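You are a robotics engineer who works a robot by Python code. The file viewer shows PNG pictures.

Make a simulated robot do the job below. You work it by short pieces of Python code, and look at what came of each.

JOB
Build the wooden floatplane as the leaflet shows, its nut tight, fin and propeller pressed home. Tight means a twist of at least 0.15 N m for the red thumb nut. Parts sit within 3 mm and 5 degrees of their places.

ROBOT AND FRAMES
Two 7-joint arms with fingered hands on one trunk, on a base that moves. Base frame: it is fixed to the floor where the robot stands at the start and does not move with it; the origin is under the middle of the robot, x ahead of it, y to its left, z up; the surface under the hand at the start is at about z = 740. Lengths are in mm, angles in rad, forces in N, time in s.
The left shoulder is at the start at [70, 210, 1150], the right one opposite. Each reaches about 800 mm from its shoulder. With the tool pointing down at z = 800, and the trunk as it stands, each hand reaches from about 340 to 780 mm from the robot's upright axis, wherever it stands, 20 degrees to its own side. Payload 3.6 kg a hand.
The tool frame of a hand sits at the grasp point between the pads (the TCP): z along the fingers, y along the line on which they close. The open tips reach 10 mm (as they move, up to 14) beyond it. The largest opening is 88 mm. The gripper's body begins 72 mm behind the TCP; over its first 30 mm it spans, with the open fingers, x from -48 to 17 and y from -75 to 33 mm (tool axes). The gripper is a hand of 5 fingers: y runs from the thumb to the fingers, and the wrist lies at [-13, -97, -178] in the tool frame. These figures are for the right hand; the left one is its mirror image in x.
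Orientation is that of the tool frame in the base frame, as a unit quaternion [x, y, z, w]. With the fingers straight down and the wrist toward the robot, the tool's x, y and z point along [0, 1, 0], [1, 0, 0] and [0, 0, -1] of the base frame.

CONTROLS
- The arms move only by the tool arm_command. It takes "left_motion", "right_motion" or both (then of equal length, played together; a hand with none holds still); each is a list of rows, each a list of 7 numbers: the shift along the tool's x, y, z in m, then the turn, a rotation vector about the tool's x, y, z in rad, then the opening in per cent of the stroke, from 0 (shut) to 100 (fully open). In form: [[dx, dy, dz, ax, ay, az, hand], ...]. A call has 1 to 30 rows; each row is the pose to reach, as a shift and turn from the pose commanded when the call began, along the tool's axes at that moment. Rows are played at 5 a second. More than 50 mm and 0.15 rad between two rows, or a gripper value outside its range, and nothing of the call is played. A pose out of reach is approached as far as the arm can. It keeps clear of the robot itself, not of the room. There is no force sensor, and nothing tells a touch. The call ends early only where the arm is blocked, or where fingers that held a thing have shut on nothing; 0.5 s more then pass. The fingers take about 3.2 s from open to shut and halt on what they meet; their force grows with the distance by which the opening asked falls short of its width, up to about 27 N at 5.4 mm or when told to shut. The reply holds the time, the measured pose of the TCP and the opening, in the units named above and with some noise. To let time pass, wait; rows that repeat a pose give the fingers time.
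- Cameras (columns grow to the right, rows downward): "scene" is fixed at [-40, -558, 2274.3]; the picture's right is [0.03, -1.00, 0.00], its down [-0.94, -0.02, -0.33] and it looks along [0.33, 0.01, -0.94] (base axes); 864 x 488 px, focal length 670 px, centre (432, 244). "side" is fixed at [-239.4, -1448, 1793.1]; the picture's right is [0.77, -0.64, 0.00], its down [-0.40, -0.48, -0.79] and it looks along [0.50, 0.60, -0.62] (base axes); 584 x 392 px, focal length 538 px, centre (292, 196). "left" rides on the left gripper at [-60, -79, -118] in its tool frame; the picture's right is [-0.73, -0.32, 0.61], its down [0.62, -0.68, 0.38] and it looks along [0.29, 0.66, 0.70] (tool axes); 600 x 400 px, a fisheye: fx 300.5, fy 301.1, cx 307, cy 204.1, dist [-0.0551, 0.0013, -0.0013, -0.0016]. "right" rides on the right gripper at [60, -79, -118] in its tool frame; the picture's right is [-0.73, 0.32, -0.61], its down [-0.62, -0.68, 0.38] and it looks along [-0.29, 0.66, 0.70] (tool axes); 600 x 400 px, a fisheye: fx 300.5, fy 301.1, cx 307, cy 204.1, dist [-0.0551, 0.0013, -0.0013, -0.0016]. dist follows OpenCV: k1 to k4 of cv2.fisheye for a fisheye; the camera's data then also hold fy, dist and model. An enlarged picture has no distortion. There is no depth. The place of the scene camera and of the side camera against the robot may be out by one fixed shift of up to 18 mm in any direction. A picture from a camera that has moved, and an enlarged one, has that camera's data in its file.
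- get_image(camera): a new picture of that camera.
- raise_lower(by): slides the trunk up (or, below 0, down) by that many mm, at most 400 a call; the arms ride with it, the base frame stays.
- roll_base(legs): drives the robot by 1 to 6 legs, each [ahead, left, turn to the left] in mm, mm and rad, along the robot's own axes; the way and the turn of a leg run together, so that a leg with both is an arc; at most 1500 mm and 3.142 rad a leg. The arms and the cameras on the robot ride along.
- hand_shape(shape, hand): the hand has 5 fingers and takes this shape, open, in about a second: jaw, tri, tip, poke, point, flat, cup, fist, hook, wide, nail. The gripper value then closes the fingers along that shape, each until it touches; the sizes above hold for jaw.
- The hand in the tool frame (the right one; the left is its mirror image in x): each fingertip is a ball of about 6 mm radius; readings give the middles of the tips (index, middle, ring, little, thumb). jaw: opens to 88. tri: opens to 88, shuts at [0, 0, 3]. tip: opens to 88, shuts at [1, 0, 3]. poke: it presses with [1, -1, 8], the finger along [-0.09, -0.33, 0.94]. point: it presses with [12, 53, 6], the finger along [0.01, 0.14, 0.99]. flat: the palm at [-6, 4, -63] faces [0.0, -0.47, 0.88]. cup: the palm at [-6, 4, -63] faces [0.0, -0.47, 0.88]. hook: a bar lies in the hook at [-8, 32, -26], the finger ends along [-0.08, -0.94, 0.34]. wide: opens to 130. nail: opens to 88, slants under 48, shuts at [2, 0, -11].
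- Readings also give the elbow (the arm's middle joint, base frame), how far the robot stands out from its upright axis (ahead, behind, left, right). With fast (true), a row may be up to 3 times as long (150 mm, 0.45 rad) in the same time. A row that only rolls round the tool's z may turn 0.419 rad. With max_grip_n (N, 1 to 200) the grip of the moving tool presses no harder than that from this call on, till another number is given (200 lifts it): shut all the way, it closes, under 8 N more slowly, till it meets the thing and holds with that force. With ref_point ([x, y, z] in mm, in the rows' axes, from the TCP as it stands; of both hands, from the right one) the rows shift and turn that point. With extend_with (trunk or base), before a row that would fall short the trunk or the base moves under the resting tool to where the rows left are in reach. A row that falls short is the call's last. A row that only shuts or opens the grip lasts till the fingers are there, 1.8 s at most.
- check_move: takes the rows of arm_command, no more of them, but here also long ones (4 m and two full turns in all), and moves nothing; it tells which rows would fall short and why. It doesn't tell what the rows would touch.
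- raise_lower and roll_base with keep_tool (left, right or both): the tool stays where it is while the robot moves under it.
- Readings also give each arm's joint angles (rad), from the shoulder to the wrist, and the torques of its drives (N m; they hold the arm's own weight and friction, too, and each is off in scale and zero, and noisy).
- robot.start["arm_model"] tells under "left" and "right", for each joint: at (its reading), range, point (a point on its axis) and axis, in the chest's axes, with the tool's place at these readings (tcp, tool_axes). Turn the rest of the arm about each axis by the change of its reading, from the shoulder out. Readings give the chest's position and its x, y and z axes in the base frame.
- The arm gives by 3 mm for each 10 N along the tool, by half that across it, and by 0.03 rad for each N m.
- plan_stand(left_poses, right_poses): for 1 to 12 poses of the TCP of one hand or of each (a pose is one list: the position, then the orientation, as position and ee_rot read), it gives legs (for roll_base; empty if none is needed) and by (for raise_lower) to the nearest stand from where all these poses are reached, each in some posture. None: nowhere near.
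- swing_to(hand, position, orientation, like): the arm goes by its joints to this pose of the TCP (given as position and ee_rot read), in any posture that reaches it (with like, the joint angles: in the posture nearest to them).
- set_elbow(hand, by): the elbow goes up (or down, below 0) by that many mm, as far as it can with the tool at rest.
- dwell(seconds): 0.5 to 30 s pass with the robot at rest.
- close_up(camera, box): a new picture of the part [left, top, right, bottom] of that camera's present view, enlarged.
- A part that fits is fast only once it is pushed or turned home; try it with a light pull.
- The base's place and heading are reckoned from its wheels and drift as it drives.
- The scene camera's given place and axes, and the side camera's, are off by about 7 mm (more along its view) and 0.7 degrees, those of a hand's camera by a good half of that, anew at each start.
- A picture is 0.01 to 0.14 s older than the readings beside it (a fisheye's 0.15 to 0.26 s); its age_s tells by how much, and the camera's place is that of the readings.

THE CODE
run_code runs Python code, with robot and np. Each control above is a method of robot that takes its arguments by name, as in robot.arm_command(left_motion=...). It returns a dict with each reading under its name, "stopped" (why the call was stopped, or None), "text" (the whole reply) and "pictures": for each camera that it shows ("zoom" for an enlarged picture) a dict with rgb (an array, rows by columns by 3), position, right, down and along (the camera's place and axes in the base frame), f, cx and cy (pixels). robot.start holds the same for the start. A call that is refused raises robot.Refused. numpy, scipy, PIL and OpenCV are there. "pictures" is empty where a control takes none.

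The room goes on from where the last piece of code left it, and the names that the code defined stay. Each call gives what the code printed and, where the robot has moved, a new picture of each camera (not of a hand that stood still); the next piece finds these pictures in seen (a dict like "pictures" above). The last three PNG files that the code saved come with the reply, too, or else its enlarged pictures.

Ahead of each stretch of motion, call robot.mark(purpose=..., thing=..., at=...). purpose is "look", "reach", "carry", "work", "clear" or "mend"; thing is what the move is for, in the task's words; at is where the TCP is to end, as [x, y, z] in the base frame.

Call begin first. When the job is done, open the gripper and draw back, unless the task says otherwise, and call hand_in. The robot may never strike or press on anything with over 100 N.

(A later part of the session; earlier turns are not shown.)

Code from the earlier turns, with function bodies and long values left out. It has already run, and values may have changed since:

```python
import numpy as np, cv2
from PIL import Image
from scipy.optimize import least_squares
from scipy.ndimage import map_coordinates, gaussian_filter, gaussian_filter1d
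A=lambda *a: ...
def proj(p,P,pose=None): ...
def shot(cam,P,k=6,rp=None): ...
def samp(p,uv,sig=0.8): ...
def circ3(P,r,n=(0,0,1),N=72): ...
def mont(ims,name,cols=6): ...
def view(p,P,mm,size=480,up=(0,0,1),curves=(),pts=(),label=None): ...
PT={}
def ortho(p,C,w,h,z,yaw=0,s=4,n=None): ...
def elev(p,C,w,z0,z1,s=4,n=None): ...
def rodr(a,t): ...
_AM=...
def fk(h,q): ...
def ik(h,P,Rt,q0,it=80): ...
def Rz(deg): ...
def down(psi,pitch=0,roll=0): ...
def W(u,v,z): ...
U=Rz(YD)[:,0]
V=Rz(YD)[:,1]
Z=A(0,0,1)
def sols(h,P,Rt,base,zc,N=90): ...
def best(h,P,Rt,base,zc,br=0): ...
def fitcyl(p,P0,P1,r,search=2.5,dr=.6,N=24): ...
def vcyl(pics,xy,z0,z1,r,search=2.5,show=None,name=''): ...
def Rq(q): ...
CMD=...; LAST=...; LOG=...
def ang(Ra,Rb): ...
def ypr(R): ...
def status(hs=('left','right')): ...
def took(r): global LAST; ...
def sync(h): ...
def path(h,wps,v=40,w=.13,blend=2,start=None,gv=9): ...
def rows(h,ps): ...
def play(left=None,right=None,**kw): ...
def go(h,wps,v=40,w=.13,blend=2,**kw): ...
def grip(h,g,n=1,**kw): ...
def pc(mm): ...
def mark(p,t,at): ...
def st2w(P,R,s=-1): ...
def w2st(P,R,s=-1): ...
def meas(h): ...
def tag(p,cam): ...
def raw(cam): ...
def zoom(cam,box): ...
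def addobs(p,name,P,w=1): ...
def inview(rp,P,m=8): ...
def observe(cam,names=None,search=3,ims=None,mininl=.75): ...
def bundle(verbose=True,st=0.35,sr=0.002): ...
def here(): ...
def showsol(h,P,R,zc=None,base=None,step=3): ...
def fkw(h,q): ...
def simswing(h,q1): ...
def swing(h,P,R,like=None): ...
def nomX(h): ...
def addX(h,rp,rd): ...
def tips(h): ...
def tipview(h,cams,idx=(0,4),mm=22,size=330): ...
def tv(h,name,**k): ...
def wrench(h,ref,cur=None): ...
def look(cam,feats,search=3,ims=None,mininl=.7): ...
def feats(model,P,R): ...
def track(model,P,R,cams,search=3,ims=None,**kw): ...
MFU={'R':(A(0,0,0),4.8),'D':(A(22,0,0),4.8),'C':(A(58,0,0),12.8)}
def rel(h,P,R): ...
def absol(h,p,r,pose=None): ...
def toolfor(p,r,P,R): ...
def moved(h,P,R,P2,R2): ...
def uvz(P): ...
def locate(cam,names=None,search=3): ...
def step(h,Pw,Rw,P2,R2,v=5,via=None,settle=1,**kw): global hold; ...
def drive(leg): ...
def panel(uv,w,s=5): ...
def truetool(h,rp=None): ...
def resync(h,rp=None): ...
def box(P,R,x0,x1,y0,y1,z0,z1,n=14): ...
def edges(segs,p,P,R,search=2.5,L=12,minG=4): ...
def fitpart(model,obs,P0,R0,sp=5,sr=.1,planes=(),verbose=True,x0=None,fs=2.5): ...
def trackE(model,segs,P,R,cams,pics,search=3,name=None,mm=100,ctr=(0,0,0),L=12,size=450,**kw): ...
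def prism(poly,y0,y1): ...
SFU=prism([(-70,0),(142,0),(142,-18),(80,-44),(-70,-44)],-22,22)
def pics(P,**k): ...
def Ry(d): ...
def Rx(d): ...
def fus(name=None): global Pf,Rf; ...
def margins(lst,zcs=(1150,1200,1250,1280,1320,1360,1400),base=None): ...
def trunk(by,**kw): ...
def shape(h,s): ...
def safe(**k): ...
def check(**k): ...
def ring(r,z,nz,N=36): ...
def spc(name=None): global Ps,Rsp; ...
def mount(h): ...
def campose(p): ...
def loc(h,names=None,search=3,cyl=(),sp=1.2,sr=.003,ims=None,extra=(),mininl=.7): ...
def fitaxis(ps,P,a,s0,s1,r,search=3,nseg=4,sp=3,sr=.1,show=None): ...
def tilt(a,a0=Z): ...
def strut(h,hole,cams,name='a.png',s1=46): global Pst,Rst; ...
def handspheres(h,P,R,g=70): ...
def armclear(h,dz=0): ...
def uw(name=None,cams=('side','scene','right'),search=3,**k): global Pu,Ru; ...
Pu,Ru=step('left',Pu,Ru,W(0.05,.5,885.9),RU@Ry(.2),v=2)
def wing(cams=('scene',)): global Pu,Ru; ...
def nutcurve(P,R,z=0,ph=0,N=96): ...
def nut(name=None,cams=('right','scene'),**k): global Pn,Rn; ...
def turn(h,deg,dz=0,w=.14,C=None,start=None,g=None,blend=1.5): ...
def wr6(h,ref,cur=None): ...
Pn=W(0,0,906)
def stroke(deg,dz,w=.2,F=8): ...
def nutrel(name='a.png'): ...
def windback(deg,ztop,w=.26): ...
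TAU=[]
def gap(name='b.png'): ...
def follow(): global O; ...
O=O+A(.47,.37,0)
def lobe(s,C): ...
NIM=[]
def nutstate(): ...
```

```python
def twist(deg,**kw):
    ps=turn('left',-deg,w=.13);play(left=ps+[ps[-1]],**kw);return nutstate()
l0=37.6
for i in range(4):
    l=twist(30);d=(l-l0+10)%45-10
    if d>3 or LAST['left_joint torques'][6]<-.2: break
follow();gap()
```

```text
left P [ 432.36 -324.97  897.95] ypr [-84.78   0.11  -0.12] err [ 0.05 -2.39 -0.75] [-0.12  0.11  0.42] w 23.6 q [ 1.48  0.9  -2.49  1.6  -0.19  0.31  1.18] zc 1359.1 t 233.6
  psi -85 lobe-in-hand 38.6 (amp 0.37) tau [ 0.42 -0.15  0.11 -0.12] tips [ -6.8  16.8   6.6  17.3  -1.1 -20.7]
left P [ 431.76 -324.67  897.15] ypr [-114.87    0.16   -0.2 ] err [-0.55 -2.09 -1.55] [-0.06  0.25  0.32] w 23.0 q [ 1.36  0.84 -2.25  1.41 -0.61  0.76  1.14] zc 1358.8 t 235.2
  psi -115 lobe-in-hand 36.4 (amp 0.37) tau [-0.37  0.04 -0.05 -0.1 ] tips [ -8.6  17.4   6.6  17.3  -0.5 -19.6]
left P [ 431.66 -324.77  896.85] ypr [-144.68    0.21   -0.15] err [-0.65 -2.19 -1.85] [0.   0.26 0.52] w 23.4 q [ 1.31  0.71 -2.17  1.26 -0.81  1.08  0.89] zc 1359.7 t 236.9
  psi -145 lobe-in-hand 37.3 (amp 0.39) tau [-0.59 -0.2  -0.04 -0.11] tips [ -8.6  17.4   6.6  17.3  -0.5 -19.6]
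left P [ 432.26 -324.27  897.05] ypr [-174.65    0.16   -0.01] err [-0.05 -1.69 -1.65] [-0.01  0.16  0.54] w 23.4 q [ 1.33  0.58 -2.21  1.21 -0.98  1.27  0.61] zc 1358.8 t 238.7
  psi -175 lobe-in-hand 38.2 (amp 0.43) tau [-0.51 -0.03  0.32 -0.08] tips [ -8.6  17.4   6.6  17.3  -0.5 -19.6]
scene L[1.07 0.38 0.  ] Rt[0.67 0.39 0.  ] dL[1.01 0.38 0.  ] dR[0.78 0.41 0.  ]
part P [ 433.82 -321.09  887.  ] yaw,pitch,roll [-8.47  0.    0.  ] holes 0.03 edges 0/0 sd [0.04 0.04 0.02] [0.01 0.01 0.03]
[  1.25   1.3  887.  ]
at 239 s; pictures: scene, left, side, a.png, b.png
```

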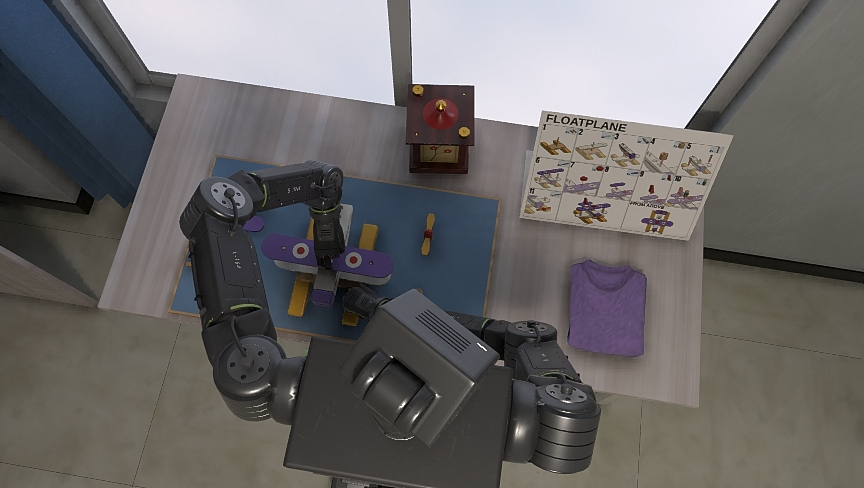

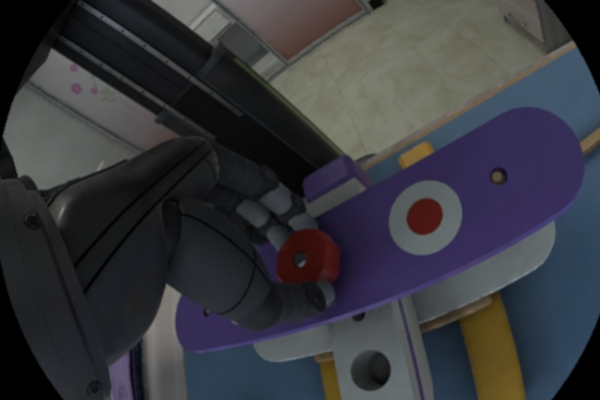

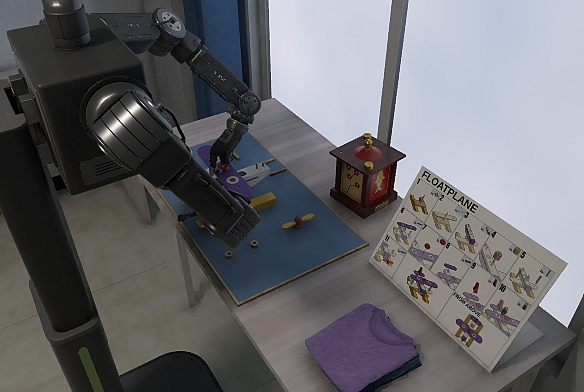

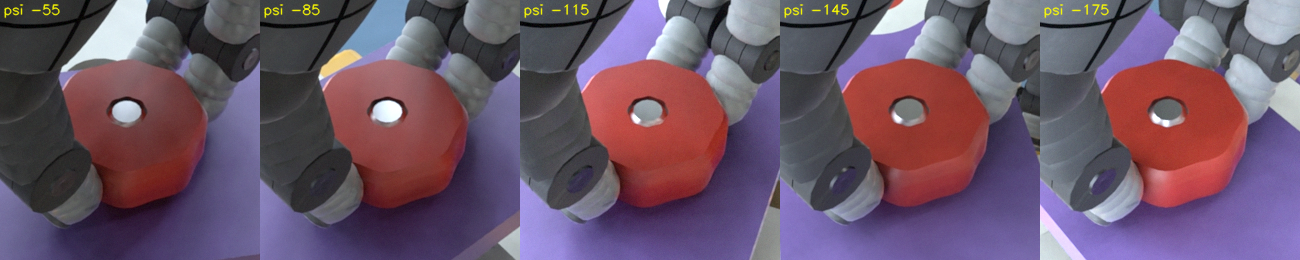

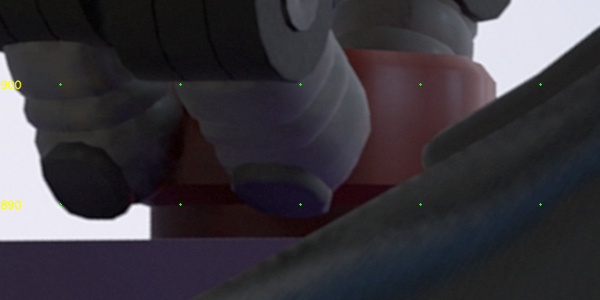

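```python
NOFF=A(0,-.4,.8);play(left=windback(180,902.4))
stroke(30,0,w=.13,F=12);l=nutstate();d=(l-l0+10)%45-10
for i in range(4):
    if d>3 or LAST['left_joint torques'][6]<-.2: break
    l=twist(30);d=(l-l0+10)%45-10
follow();gap()
```

```text
left P [ 433.76 -322.57  899.55] ypr [ 5.43  0.16 -0.01] err [ 0.48 -0.36  0.85] [ 0.01 -0.16  0.62] w 48.9 q [ 1.12  0.97 -2.08  1.98  0.1  -1.07  1.97] zc 1358.7 t 243.4
left P [ 433.56 -323.07  897.85] ypr [-24.56   0.1   -0.06] err [ 0.27 -0.86 -0.85] [-0.1  -0.06  0.63] w 25.2 q [ 1.2   1.06 -2.16  1.92 -0.01 -0.61  1.62] zc 1359.6 t 246.5
tau [ 9.19  4.08  6.03  3.15 -0.76  0.27 -0.13] axes z [ 0.    0.93  0.18 -0.6   0.67 -0.6   0.8 ]
  psi -25 lobe-in-hand 40.8 (amp 0.35) tau [ 3.15 -0.76  0.27 -0.13] tips [ -7.5  17.9   8.4  17.5  -0.9 -19.7]
scene Rt[-0.04 -0.02  0.  ] dR[ 0.1  -0.01  0.  ]
part P [ 434.12 -321.15  887.  ] yaw,pitch,roll [-8.67  0.    0.  ] holes 0.01 edges 0/0 sd [0.24 0.07 0.02] [0.01 0.01 0.17]
[  0.74   0.77 887.  ]
at 247 s; pictures: scene, left, side, a.png, b.png
```

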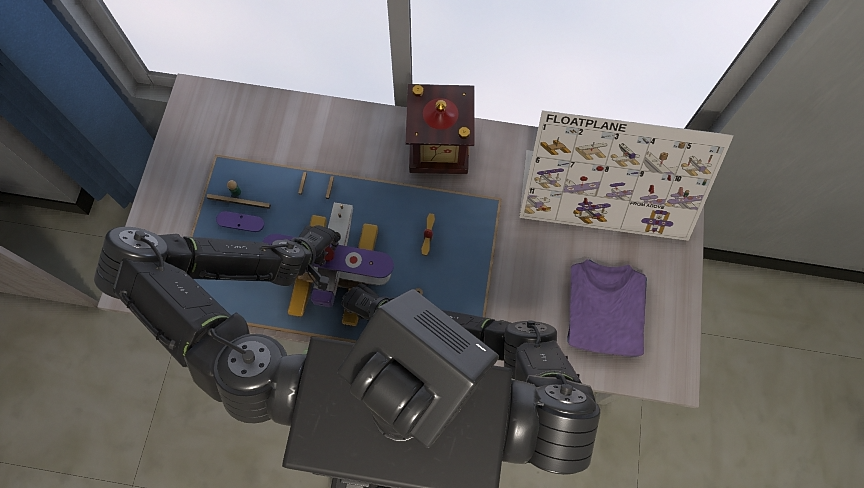

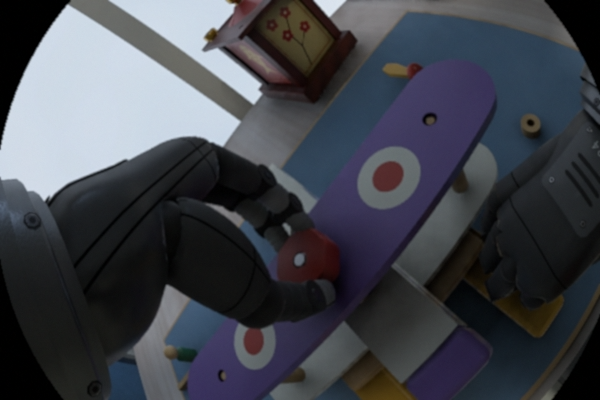

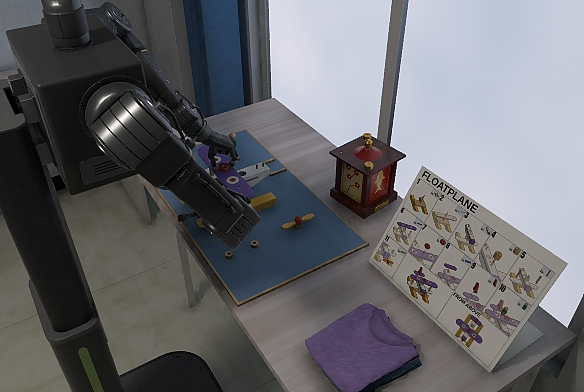

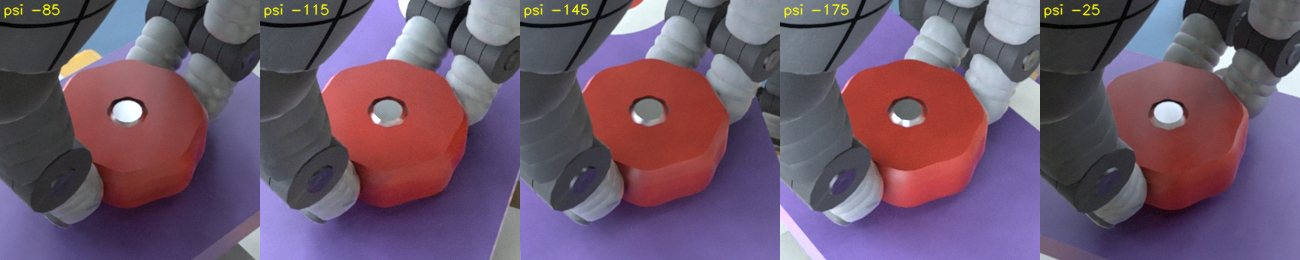

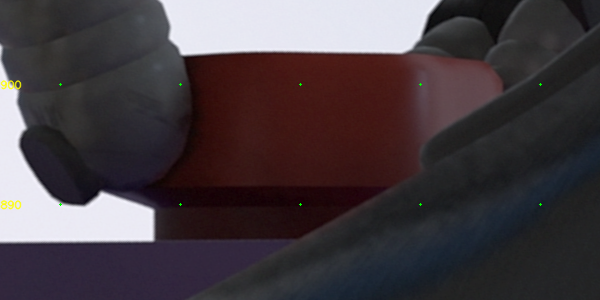

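```python
l=twist(25);follow();print([ (round(x['left_joint torques'][6],2)) for x in LOG[-22:]])
```

```text
left P [ 433.16 -323.27  897.85] ypr [-49.41   0.03  -0.25] err [-0.13 -1.06 -0.85] [-0.19  0.18  0.78] w 24.8 q [ 1.35  1.04 -2.32  1.81  0.   -0.2   1.33] zc 1359.7 t 248.3
  psi -50 lobe-in-hand 42.1 (amp 0.39) tau [ 3.45 -0.29  0.75 -0.11] tips [ -7.5  17.9   6.8  17.7  -0.9 -19.7]
scene Rt[-0.27 -0.05  0.  ] dR[-0.2  -0.02  0.  ]
part P [ 434.02 -321.2   887.  ] yaw,pitch,roll [-8.76 -0.    0.  ] holes 0.02 edges 0/0 sd [0.24 0.07 0.02] [0.01 0.01 0.17]
[  0.34   0.72 887.  ]
[-0.22, -0.08, -0.06, -0.09, -0.07, -0.14, -0.13, -0.05, -0.06, 0.0, -0.09, -0.07, -0.14, -0.09, -0.05, -0.12, -0.1, -0.11, -0.08, -0.07, -0.13, -0.11]
at 249 s; pictures: scene, left, side, a.png
```

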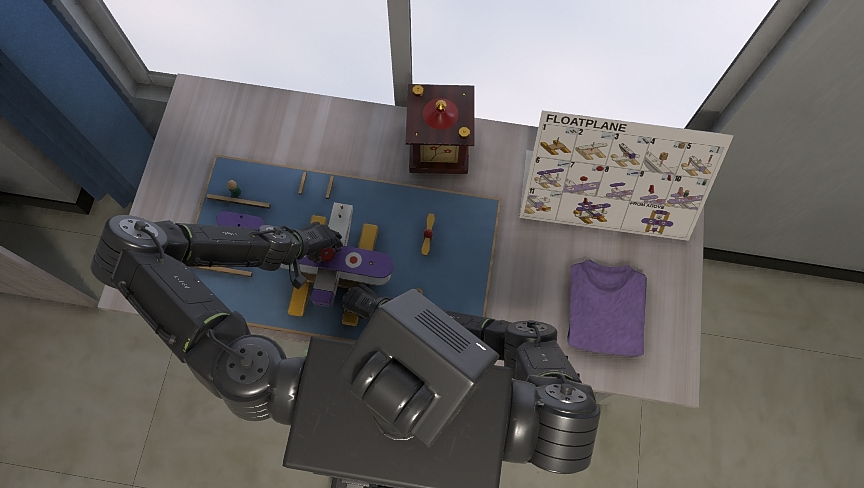

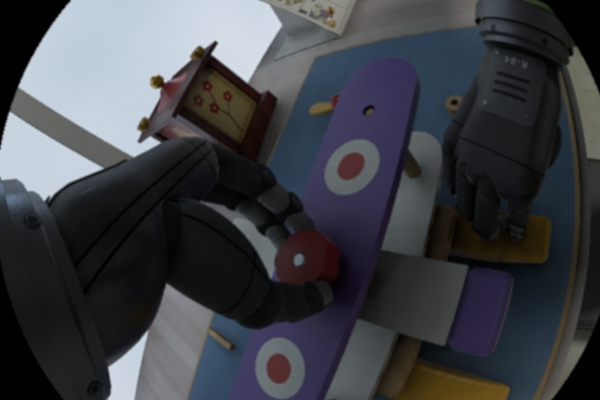

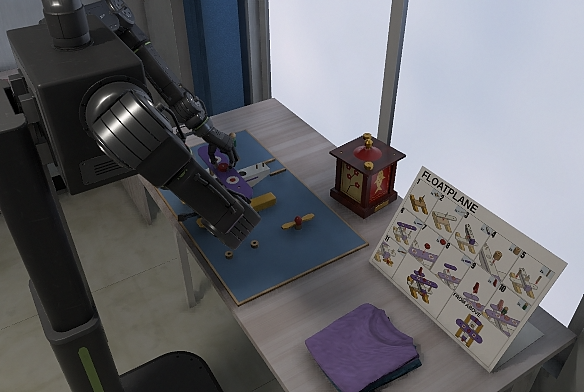

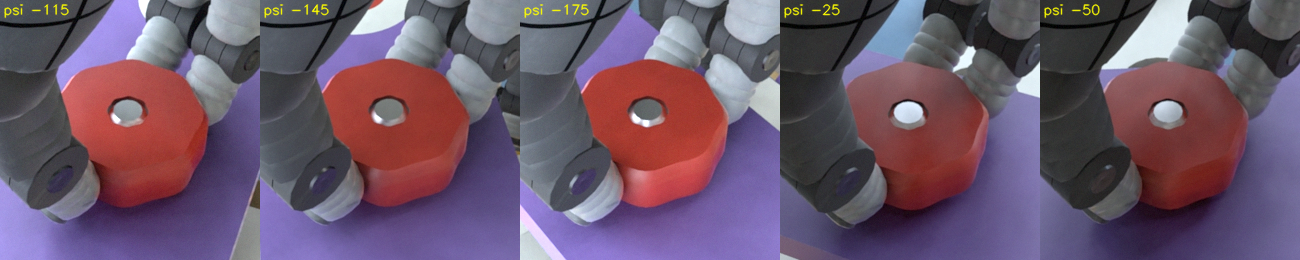

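```python
for i in range(4):
    l1=l;l=twist(30,max_grip_n=18);d=(l-l1+8)%45-8
    if d>6 or LAST['left_joint torques'][6]<-.27: break
follow();gap()
```

```text
left P [ 434.56 -323.47  897.65] ypr [-79.38   0.09  -0.24] err [ 1.27 -1.26 -1.05] [-0.13  0.22  0.81] w 23.0 q [ 1.49  0.91 -2.5   1.63 -0.11  0.24  1.16] zc 1359.7 t 250.8
  psi -80 lobe-in-hand 6.1 (amp 0.60) tau [ 2.54 -0.33  0.97 -0.22] tips [ -5.9  17.6   7.6  16.4  -2.8 -20. ]
scene Rt[-0.44 -0.05  0.  ] dR[-0.33 -0.04  0.  ]
part P [ 433.83 -321.28  887.  ] yaw,pitch,roll [-8.91 -0.    0.  ] holes 0.01 edges 0/0 sd [0.24 0.07 0.02] [0.01 0.01 0.17]
[  0.26   0.69 887.  ]
at 251 s; pictures: scene, left, side, a.png, b.png
```

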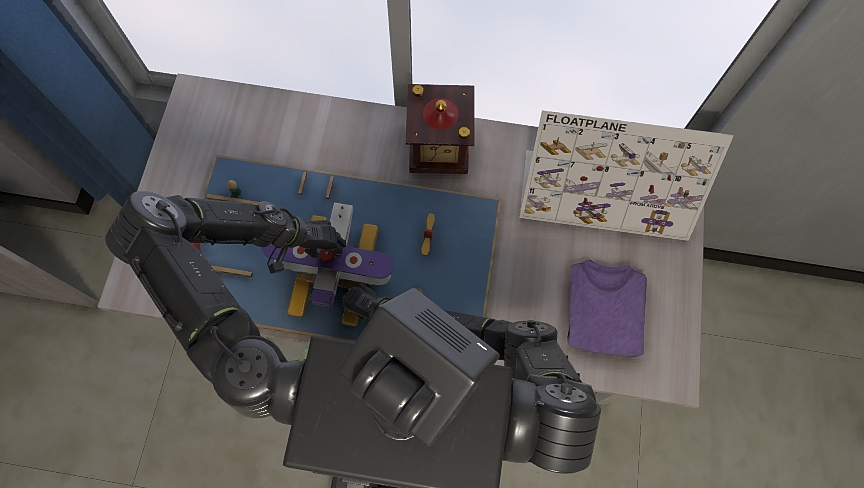

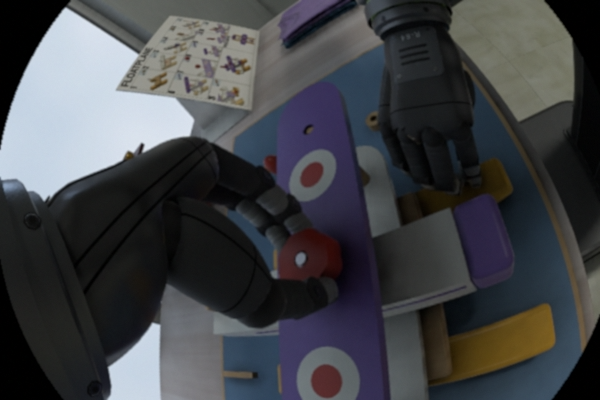

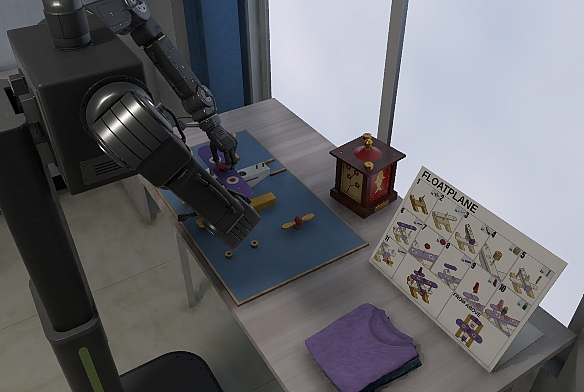

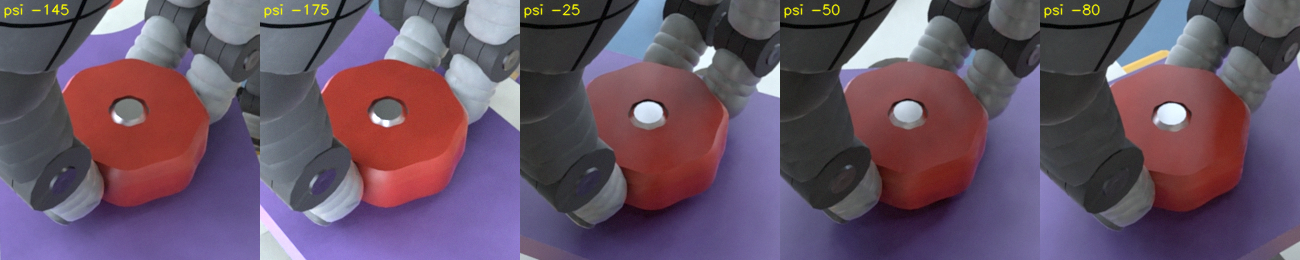

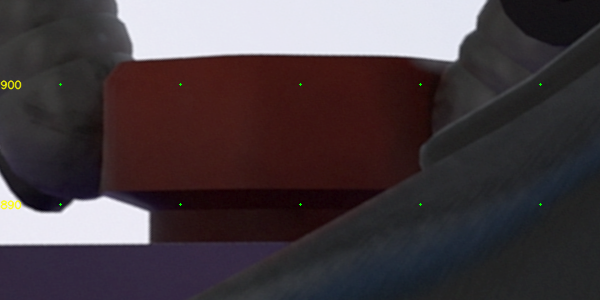

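```python
lib9=r'''
def greg(h,q):
    at,pts,axs,tcp,TA,rg=_AM[h];R=np.eye(3);Rs=[];As=[]
    for i in range(7): As.append(R@axs[i]);R=R@rodr(axs[i],q[i]-at[i]);Rs.append(R)
    Y=np.zeros((7,28))
    for j in range(7):
        for i in range(j,7): Y[j,3*i:3*i+3]=np.cross(Z,As[j])@Rs[i]
        Y[j,21+j]=1
    return Y
GM={}
def fitgrav(h,idx):
    Y=A([greg(h,A(LOG[i][h+'_joint angles'])) for i in idx]);T=A([LOG[i][h+'_joint torques'] for i in idx]);sg=A(.4,.4,.3,.3,.1,.1,.04);sc=np.ones(7)
    for it in range(8):
        M=(Y*(sc/sg)[None,:,None]).reshape(-1,28);th=np.linalg.solve(M.T@M+1e-3*np.eye(28),M.T@(T/sg).ravel());Pd=Y@th
        sc=((Pd*T).sum(0)/sg**2+1/.05**2)/((Pd*Pd).sum(0)/sg**2+1/.05**2);sg=(T-Pd*sc).std(0)+.01
    GM[h]=(th,sc,sg);print(h,'n',len(idx),'noise',sg,'scale',sc)
def force(h,rd=None,sT=(.05,.05,.05),verbose=True):
    rd=rd or LAST;th,sc,sg=GM[h];q=A(rd[h+'_joint angles']);dt=A(rd[h+'_joint torques'])/sc-greg(h,q)@th
    p,R,Ps,As=fk(h,q);Rb=Rz(here()[2]);J=np.hstack([np.cross(As,p-Ps)/1000@Rb.T,As@Rb.T])/sg[:,None]
    C=np.linalg.inv(J.T@J+np.diag(1/A(100,100,100,*sT)**2));w=-C@J.T@(dt/sg)
    if verbose: print('on %s hand: F(u,v,z)'%h,A([U,V,Z])@w[:3],'T',w[3:],'sd',np.sqrt(np.diag(C))[[0,1,2,5]])
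    return w
'''
open('lib9.py','w').write(lib9);exec(lib9)
free=[i for i,l in enumerate(LOG) if (l['left_width']>33 and not(52<l['left_width']<53.5 and l['clock']>135) and not 114<l['clock']<117.5) or (l['left_width']<7 and l['clock']<106)]
fitgrav('left',free)
for i in range(len(LOG)-14,len(LOG)): print(LOG[i]['clock'],LOG[i]['left_width'],end=' ');force('left',LOG[i],sT=(.1,.1,2))
```

```text
left n 50 noise [0.47 0.38 0.28 0.24 0.06 0.07 0.05] scale [1.01 0.98 1.   0.97 0.99 1.02 1.  ]
205.4 51.0 on left hand: F(u,v,z) [-0.13  0.67  0.68] T [-0.02 -0.02 -0.11] sd [0.62 0.51 0.95 0.07]
211.9 24.5 on left hand: F(u,v,z) [-2.31  0.78 -0.46] T [ 0.01  0.02 -0.02] sd [0.51 0.45 0.76 0.06]
217.2 50.7 on left hand: F(u,v,z) [-0.11  0.24  0.05] T [-0.04 -0.04 -0.06] sd [0.62 0.51 0.95 0.07]
223.5 26.4 on left hand: F(u,v,z) [-1.74  1.29 -2.43] T [0.03 0.01 0.02] sd [0.51 0.45 0.76 0.06]
228.5 49.1 on left hand: F(u,v,z) [-1.32  0.7   2.25] T [-0.01  0.01  0.03] sd [0.76 0.65 1.3  0.07]
231.9 23.9 on left hand: F(u,v,z) [-1.34  1.62  1.79] T [-0.03  0.01 -0.07] sd [0.77 0.86 1.53 0.07]
233.6 23.6 on left hand: F(u,v,z) [-1.19 -0.41 -0.39] T [ 0.02 -0.04  0.06] sd [0.56 0.72 1.21 0.07]
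235.2 23.0 on left hand: F(u,v,z) [-2.64 -1.42 -2.76] T [-0.03 -0.06  0.03] sd [0.51 0.54 0.89 0.07]
236.9 23.4 on left hand: F(u,v,z) [-3.04 -1.28 -0.7 ] T [-0.05 -0.03  0.03] sd [0.51 0.47 0.78 0.06]
238.7 23.4 on left hand: F(u,v,z) [-2.71 -0.38 -3.25] T [ 0.03 -0.03 -0.04] sd [0.51 0.44 0.76 0.06]
243.4 48.9 on left hand: F(u,v,z) [-0.2   0.24  0.04] T [-0.03  0.01 -0.02] sd [0.7  0.56 1.11 0.07]
246.5 25.2 on left hand: F(u,v,z) [-0.04  0.97 -1.62] T [0.   0.03 0.12] sd [0.8  0.71 1.39 0.07]
248.3 24.8 on left hand: F(u,v,z) [2.45 1.84 0.01] T [-0.03  0.01  0.1 ] sd [0.78 0.85 1.54 0.07]
250.8 23.0 on left hand: F(u,v,z) [2.71 1.39 0.72] T [-0.   -0.    0.29] sd [0.6  0.76 1.29 0.07]
at 251 s; pictures: none, as the robot has not moved
```

```python
l=twist(15,max_grip_n=22);force('left',sT=(.1,.1,2));follow()
```

```text
left P [ 434.56 -323.47  898.75] ypr [-94.29   0.23   0.01] err [ 1.27 -1.26  0.05] [-0.23  0.01  0.9 ] w 22.2 q [ 1.44  0.9  -2.4   1.54 -0.4   0.46  1.23] zc 1358.2 t 252.1
  psi -95 lobe-in-hand 3.5 (amp 0.39) tau [ 1.2  -0.17  0.36 -0.38] tips [ -6.5  18.3   9.   17.4  -2.3 -18.9]
on left hand: F(u,v,z) [-0.37  0.63  0.26] T [0.07 0.02 0.3 ] sd [0.53 0.64 1.07 0.07]
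scene L[ 0.2  -0.25  0.  ] Rt[-0.8  -0.14  0.  ] dL[ 0.04 -0.24  0.  ] dR[-0.56 -0.13  0.  ]
part P [ 433.55 -321.47  887.  ] yaw,pitch,roll [-9.19  0.    0.  ] holes 0.03 edges 0/0 sd [0.04 0.04 0.02] [0.01 0.01 0.03]
[  0.19   0.56 887.  ]
at 252 s; pictures: scene, left, side, a.png
```

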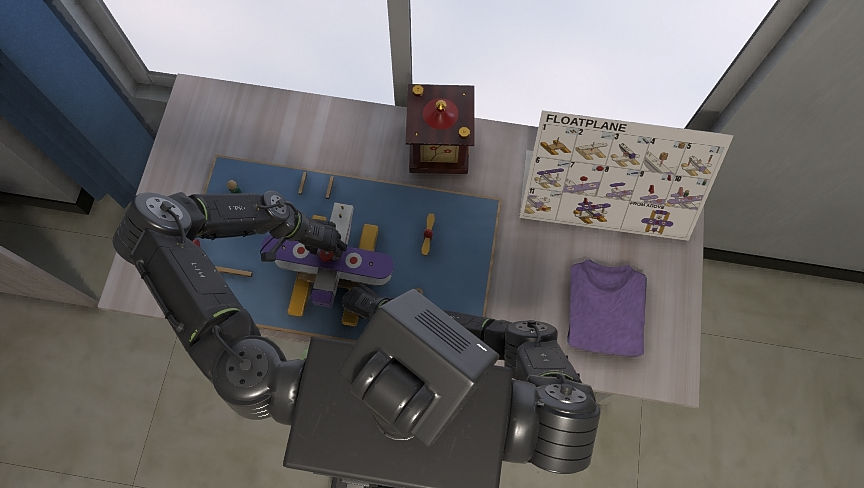

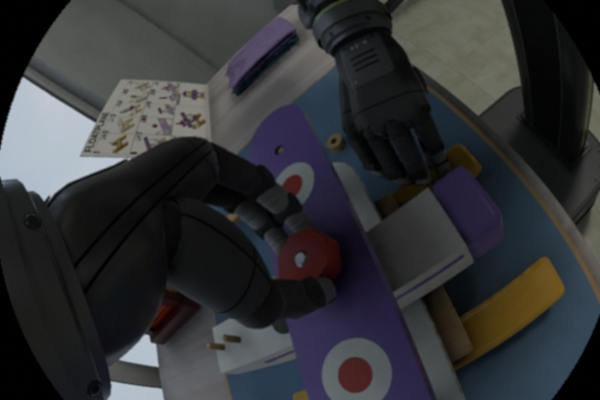

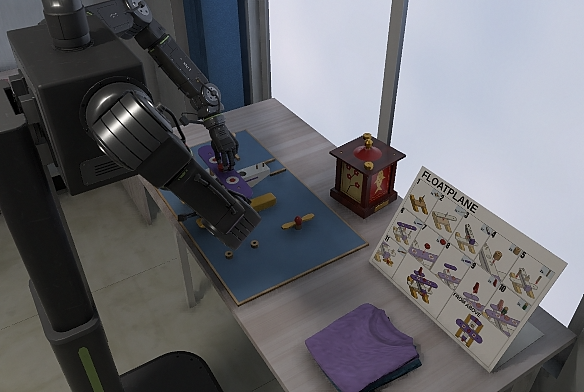

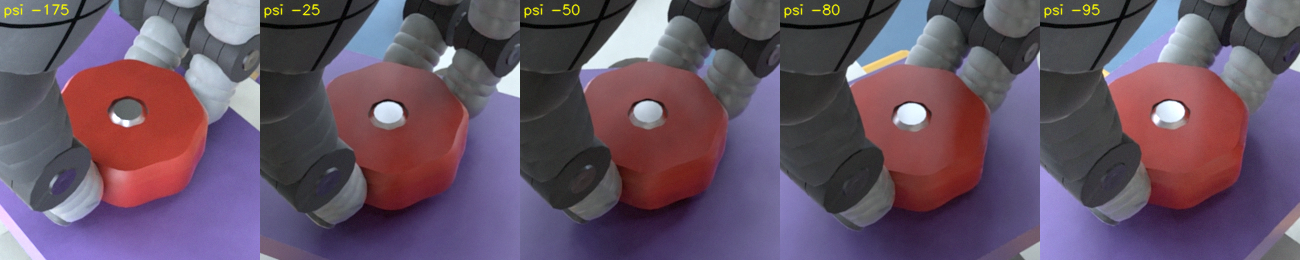

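```python
P0,R0=CMD['left'][:2];mark('clear','red thumb nut',P0+A(0,0,40));grip('left',pc(50))
Ctp=(PT['tpF']+PT['tpN'])/2;d=PT['tpF']-PT['tpN'];yT=np.degrees(np.arctan2(d[1],d[0]));print(Ctp,yT)
Gt=A(Ctp[0],Ctp[1],762);Rg=down(yT)
mark('reach','tailplane',Gt)
Pr,Rr,_=CMD['right']
pl=path('left',[(P0+A(0,0,40),None,None,16),(Gt+A(0,0,180+26),Rg,pc(56),36)])
pr=path('right',[(Pr+A(0,0,20)-6*V,None,None,10),(Pr+A(0,0,90)-90*V,None,pc(20),36),(W(0,-330,930+180),down(50,25),pc(20),40)])
safe(left=pl,right=pr);trunk(-180)
follow();Pf=W(0.6,-.4,850.5);Rf=Rz(-8.6);SFU_=SFU
C=Pf+Rf@A(60,0,-22);Pf,Rf=trackE(MFU,SFU,Pf,Rf,['side','scene'],pics(C,side=5,scene=4),search=2.5,name='a.png',mm=125,ctr=(22,0,-22),size=400,sp=A(3,3,.3),sr=A(.003,.003,.03))
PT['aC']=Pf+Rf@MFU['C'][0]
loc('left',search=4,sp=2,sr=.005);loc('right',search=6,sp=3,sr=.008)
```

```text
left P [ 434.66 -323.67  898.75] ypr [-94.86   0.11   0.12] err [ 1.37 -1.46  0.05] [-0.12 -0.11  0.33] w 49.6 q [ 1.44  0.89 -2.4   1.54 -0.4   0.47  1.23] zc 1358.2 t 253.8
[558.73 -79.18 758.99] -8.09353190033643
check 17 every row is in reach
left P [558.26 -79.83 968.65] ypr [-8.03  0.06  0.25] err [-0.47 -0.65  0.65] [ 0.24 -0.1   0.06] w 55.5 q [ 1.71  1.18 -2.58  1.34 -1.06  0.09  2.96] zc 1359.7 t 257.7
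right P [ 388.52 -651.64 1110.95] ypr [49.64 24.88  0.25] err [-0.85 -2.36  0.95] [ 0.06  0.25 -0.25] w 20.4 q [ 1.33  1.16 -1.82  2.31  0.45 -0.3   0.81] zc 1359.7 t 257.7
left P [557.46 -79.23 788.65] ypr [-8.03  0.23  0.26] err [-1.27 -0.04  0.65] [ 0.22 -0.26  0.06] w 55.5 q [ 1.7   1.18 -2.57  1.34 -1.12  0.09  3.01] zc 1179.8 t 260.4
right P [ 388.72 -652.34  932.25] ypr [49.64 24.88  0.25] err [-0.65 -3.06  2.25] [ 0.06  0.25 -0.25] w 20.4 q [ 1.36  1.16 -1.85  2.31  0.43 -0.29  0.84] zc 1179.8 t 260.4
scene L[-0.09  0.04  0.  ] Rt[ 0.09 -0.03  0.  ] dL[-0.03  0.02  0.  ] dR[0.09 0.01 0.  ]
part P [ 433.56 -321.46  887.  ] yaw,pitch,roll [-9.14  0.    0.  ] holes 0.02 edges 0/0 sd [0.04 0.04 0.02] [0.01 0.01 0.03]
[  0.45   0.8  887.  ]
side C[0.36 0.02 0.  ]
scene C[0.21 0.08 0.  ]
part P [ 433.74 -322.7   850.52] yaw,pitch,roll [-8.48 -0.09 -0.  ] holes 0.16 edges 94/99 sd [0.04 0.04 0.05] [0.06 0.03 0.02]
left loc [-0.04  0.01  1.46] [-0.01 -0.07  0.07] res 0.03 tpF tpN
right loc [-0.32 -1.35  1.94] [ 0.04  0.14 -0.17] res 0.22 head hoF hoN uR
at 260 s; pictures: scene, right, left, side, a.png
```

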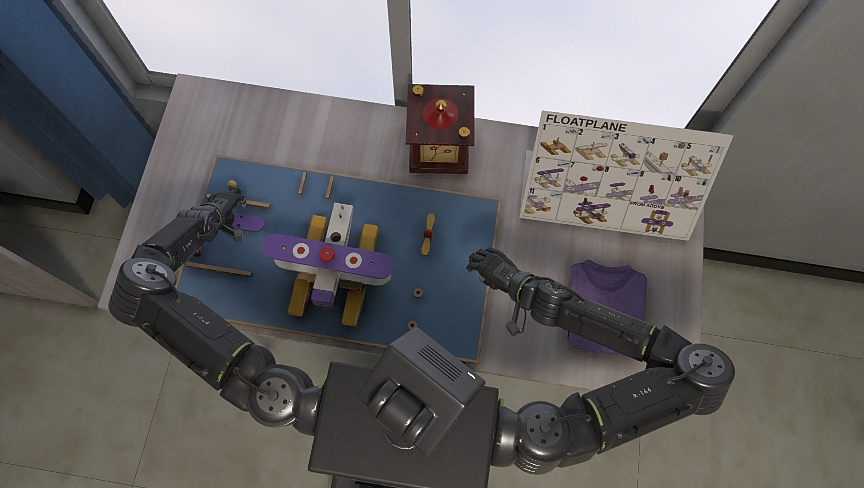

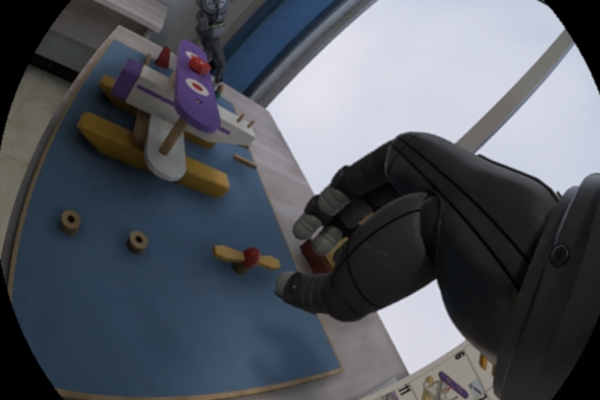

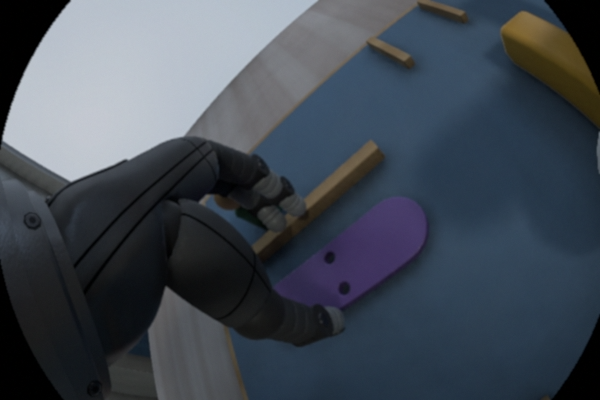

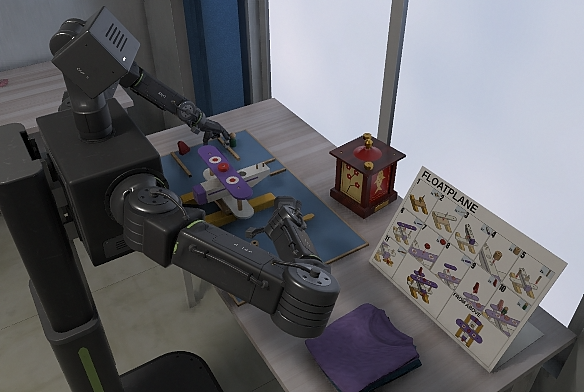

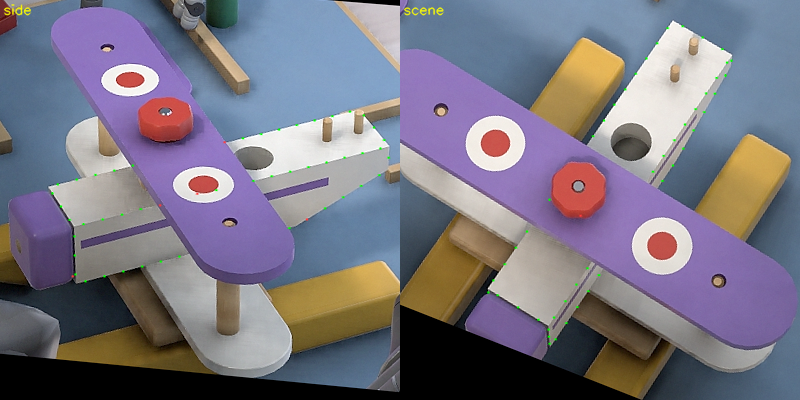

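```python
def neigh(h,P,R,q0,zc=None,n=8,st=1):
    o=sols(h,P,R,here(),zc or LAST['chest position'][2],N=72);q=o[1][0];i0=np.linalg.norm(q[:,:3]-A(q0)[:3],axis=1).argmin()
    for i in range(i0-n*st,i0+n*st+1,st): print(i-i0,o[0][2][i%72].round(),o[0][0][i%72],o[1][0][i%72][4:])
q0=LAST['left_joint angles'];neigh('left',*CMD['left'][:2],q0,n=4,st=3)
print('at grasp');neigh('left',Gt,Rg,q0,n=1,st=3)
PIN=[]
for x in(109,131):
    P=Pf+Rf@A(x,0,0);xy=vcyl(pics(P+A(0,0,7),side=6,scene=6,right=6),P,853,862,3,1.5,None,'pin');PIN.append(A(*xy,850.6));print(Rf.T@(PIN[-1]-Pf))
mont([ortho(shot('left',Ctp,1.8),Ctp,130,100,Ctp[2],np.radians(yT),4),elev(shot('right',PIN[0]),Pf+Rf@A(120,0,0),60,835,875,10,n=-Rf[:,1])],'a.png')
```

```text
-12 [ 126.  473. -154.] [ 0.19  1.04 -0.27  1.34  1.14 -0.77 -0.12] [-2.    0.77  3.02]
-9 [ 134.  490. -116.] [ 0.34  1.18 -0.61  1.34  1.27 -0.62 -0.03] [-1.87  0.62  3.11]
-6 [150. 499. -78.] [ 0.72  1.28 -1.18  1.34  1.41 -0.46  0.05] [-1.73  0.46 -3.1 ]
-3 [172. 499. -42.] [ 1.28  1.29 -1.93  1.34  1.59 -0.29  0.08] [-1.56  0.29 -3.06]
0 [199. 490. -10.] [ 1.67  1.19 -2.51  1.34  1.94 -0.13 -0.07] [-1.2   0.13  3.07]
3 [230. 474.  14.] [ 1.83  1.05 -2.86  1.34 -2.32 -0.08 -1.9 ] [0.82 0.08 1.24]
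6 [261. 450.  30.] [ 1.88  0.89 -3.1   1.34 -1.67 -0.23 -2.35] [1.47 0.23 0.79]
9 [291. 421.  37.] [ 1.86  0.73  2.98  1.34 -1.47 -0.4  -2.35] [1.67 0.4  0.79]
12 [318. 388.  33.] [ 1.81  0.58  2.8   1.34 -1.32 -0.56 -2.29] [1.82 0.56 0.85]
at grasp
-3 [190. 491. -48.] [ 1.3   1.22 -2.05  1.26  1.76 -0.19 -0.03] [-1.39  0.19  3.11]
0 [217. 480. -22.] [ 1.58  1.12 -2.53  1.26  2.76 -0.06 -0.84] [-0.38  0.06  2.31]
3 [247. 462.  -3.] [ 1.71  0.98 -2.86  1.26 -1.87 -0.15 -2.28] [1.27 0.15 0.86]
pin [ 541.61 -338.71] res [-0.02 -0.    0.02] r [3.05 2.95 2.95]
[109.04   0.08  -0.1 ]
pin [ 563.3  -341.91] res [-0.06 -0.01  0.07] r [2.95 2.95 2.92]
[130.97   0.11  -0.13]
at 260 s; pictures: a.png
```

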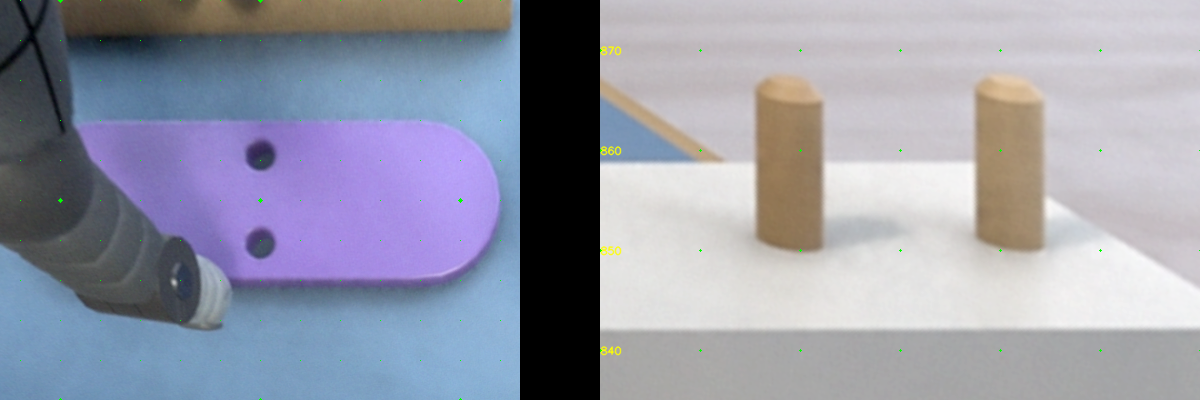

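```python
shape('left','nail')
ps=path('left',[(A(Gt[0],Gt[1],770),Rg,pc(50),8)],gv=12);ps+=[ps[-1]]*2
safe(left=ps);loc('left');print(LAST['left_fingertips']);force('left')
def ftips(h): return CMD[h][0]+A(LAST[h+'_fingertips'])@CMD[h][1].T
T=ftips('left');print((T-Ctp)@Rz(yT))
mont([view(p,T[i],22,300,curves=[circ3(t,6,campose(p)[0]-t,30) for t in T[[0,1,4]]],label=p['cam'])[0] for i in(0,4) for p in pics(T[i],left=4,side=6,scene=6)],'a.png',3)
```

```text
nail 80.6 [[-1.6, 49.3, 1.5], [7.9, -2.1, -35.7], [21.3, -5.8, -45.6], [30.8, -6.2, -53.0], [-0.4, -49.7, 0.7]]
check 8 every row is in reach
left P [557.46 -80.23 767.45] ypr [-8.03 -0.01  0.16] err [-1.27 -1.04 -2.55] [ 0.16 -0.01  0.06] w 49.6 q [ 1.53  1.18 -2.41  1.28 -1.07  0.09  2.92] zc 1179.8 t 264.2
left loc [-1.42  0.13 -1.74] [0.   0.   0.04] res 0.04 tpF tpN
[[-0.2, 29.2, -10.2], [6.8, -2.8, -40.1], [22.2, -6.0, -46.8], [31.0, -7.7, -52.3], [0.3, -29.9, -10.2]]
on left hand: F(u,v,z) [ 0.09 -0.14  0.25] T [-0.    0.01  0.  ] sd [1.01 0.42 1.54 0.04]
[[ 27.77  -0.26  19.47]
 [ -4.23   6.72  49.37]
 [ -7.44  22.12  56.07]
 [ -9.15  30.92  61.57]
 [-31.33   0.2   19.48]]
at 264 s; pictures: scene, left, side, a.png
```

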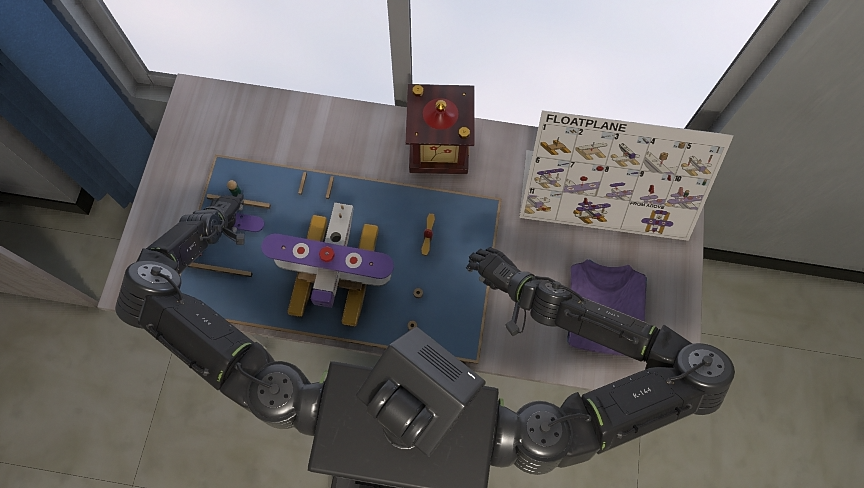

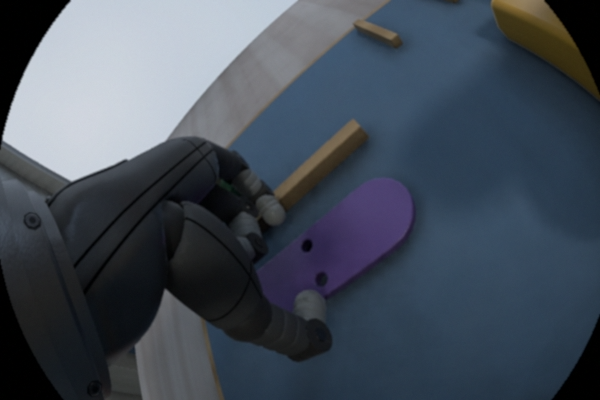

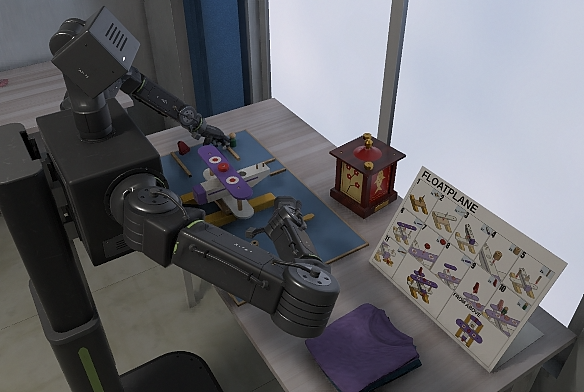

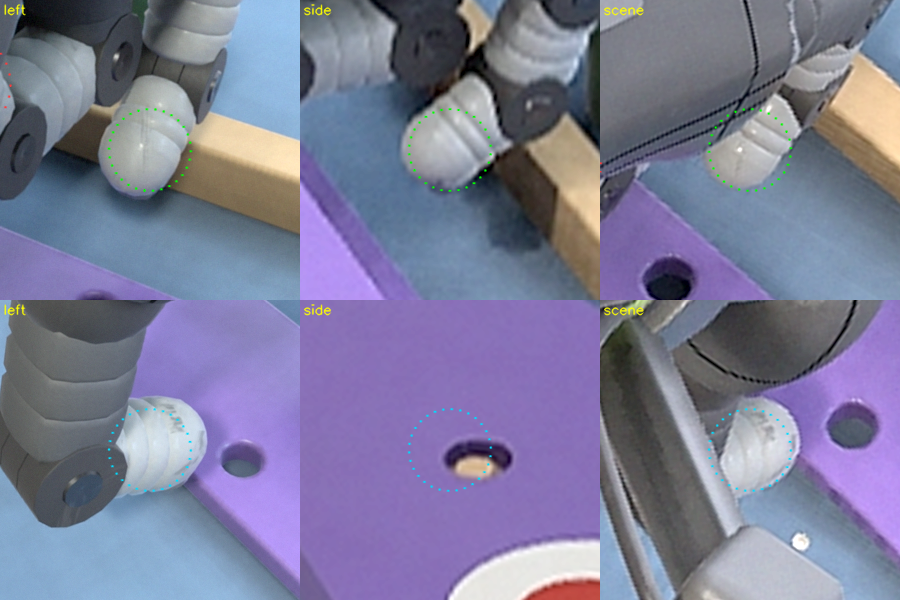

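```python
P0,R0=CMD['left'][:2];P1=A(P0[0],P0[1],750.8)+.5*U
ps=path('left',[(P1,Rg,None,6)]);play(left=ps+[ps[-1]]);w=force('left');print(LAST['left_fingertips'])
c0=list(CMD['left']);loc('left');T=ftips('left');print((T[[0,4]]-Ctp)@Rz(yT))
mont([view(p,T[i],22,300,curves=[circ3(t,6,campose(p)[0]-t,30) for t in T[[0,4]]],label=p['cam'])[0] for i,k in((0,dict(left=4,side=6)),(4,dict(left=4))) for p in pics(T[i],**k)],'a.png',3);CMD['left']=c0
```

```text
left P [557.26 -80.12 751.35] ypr [-8.03  0.08  0.09] err [-0.54 -1.    0.55] [ 0.07 -0.09  0.06] w 49.4 q [ 1.38  1.16 -2.26  1.22 -1.02  0.1   2.84] zc 1180.3 t 265.6
on left hand: F(u,v,z) [-0.11 -0.18  1.2 ] T [ 0.   -0.01  0.  ] sd [0.94 0.41 1.44 0.04]
[[-0.2, 31.0, -9.6], [6.8, -2.8, -40.1], [22.2, -6.0, -46.8], [31.0, -7.7, -52.3], [0.4, -31.5, -9.7]]
left loc [ 0.15 -0.03  0.95] [-0.01 -0.05  0.05] res 0.06 tpF tpN
[[ 30.21  -0.26   2.38]
 [-32.29   0.29   2.43]]
at 266 s; pictures: scene, left, side, a.png
```

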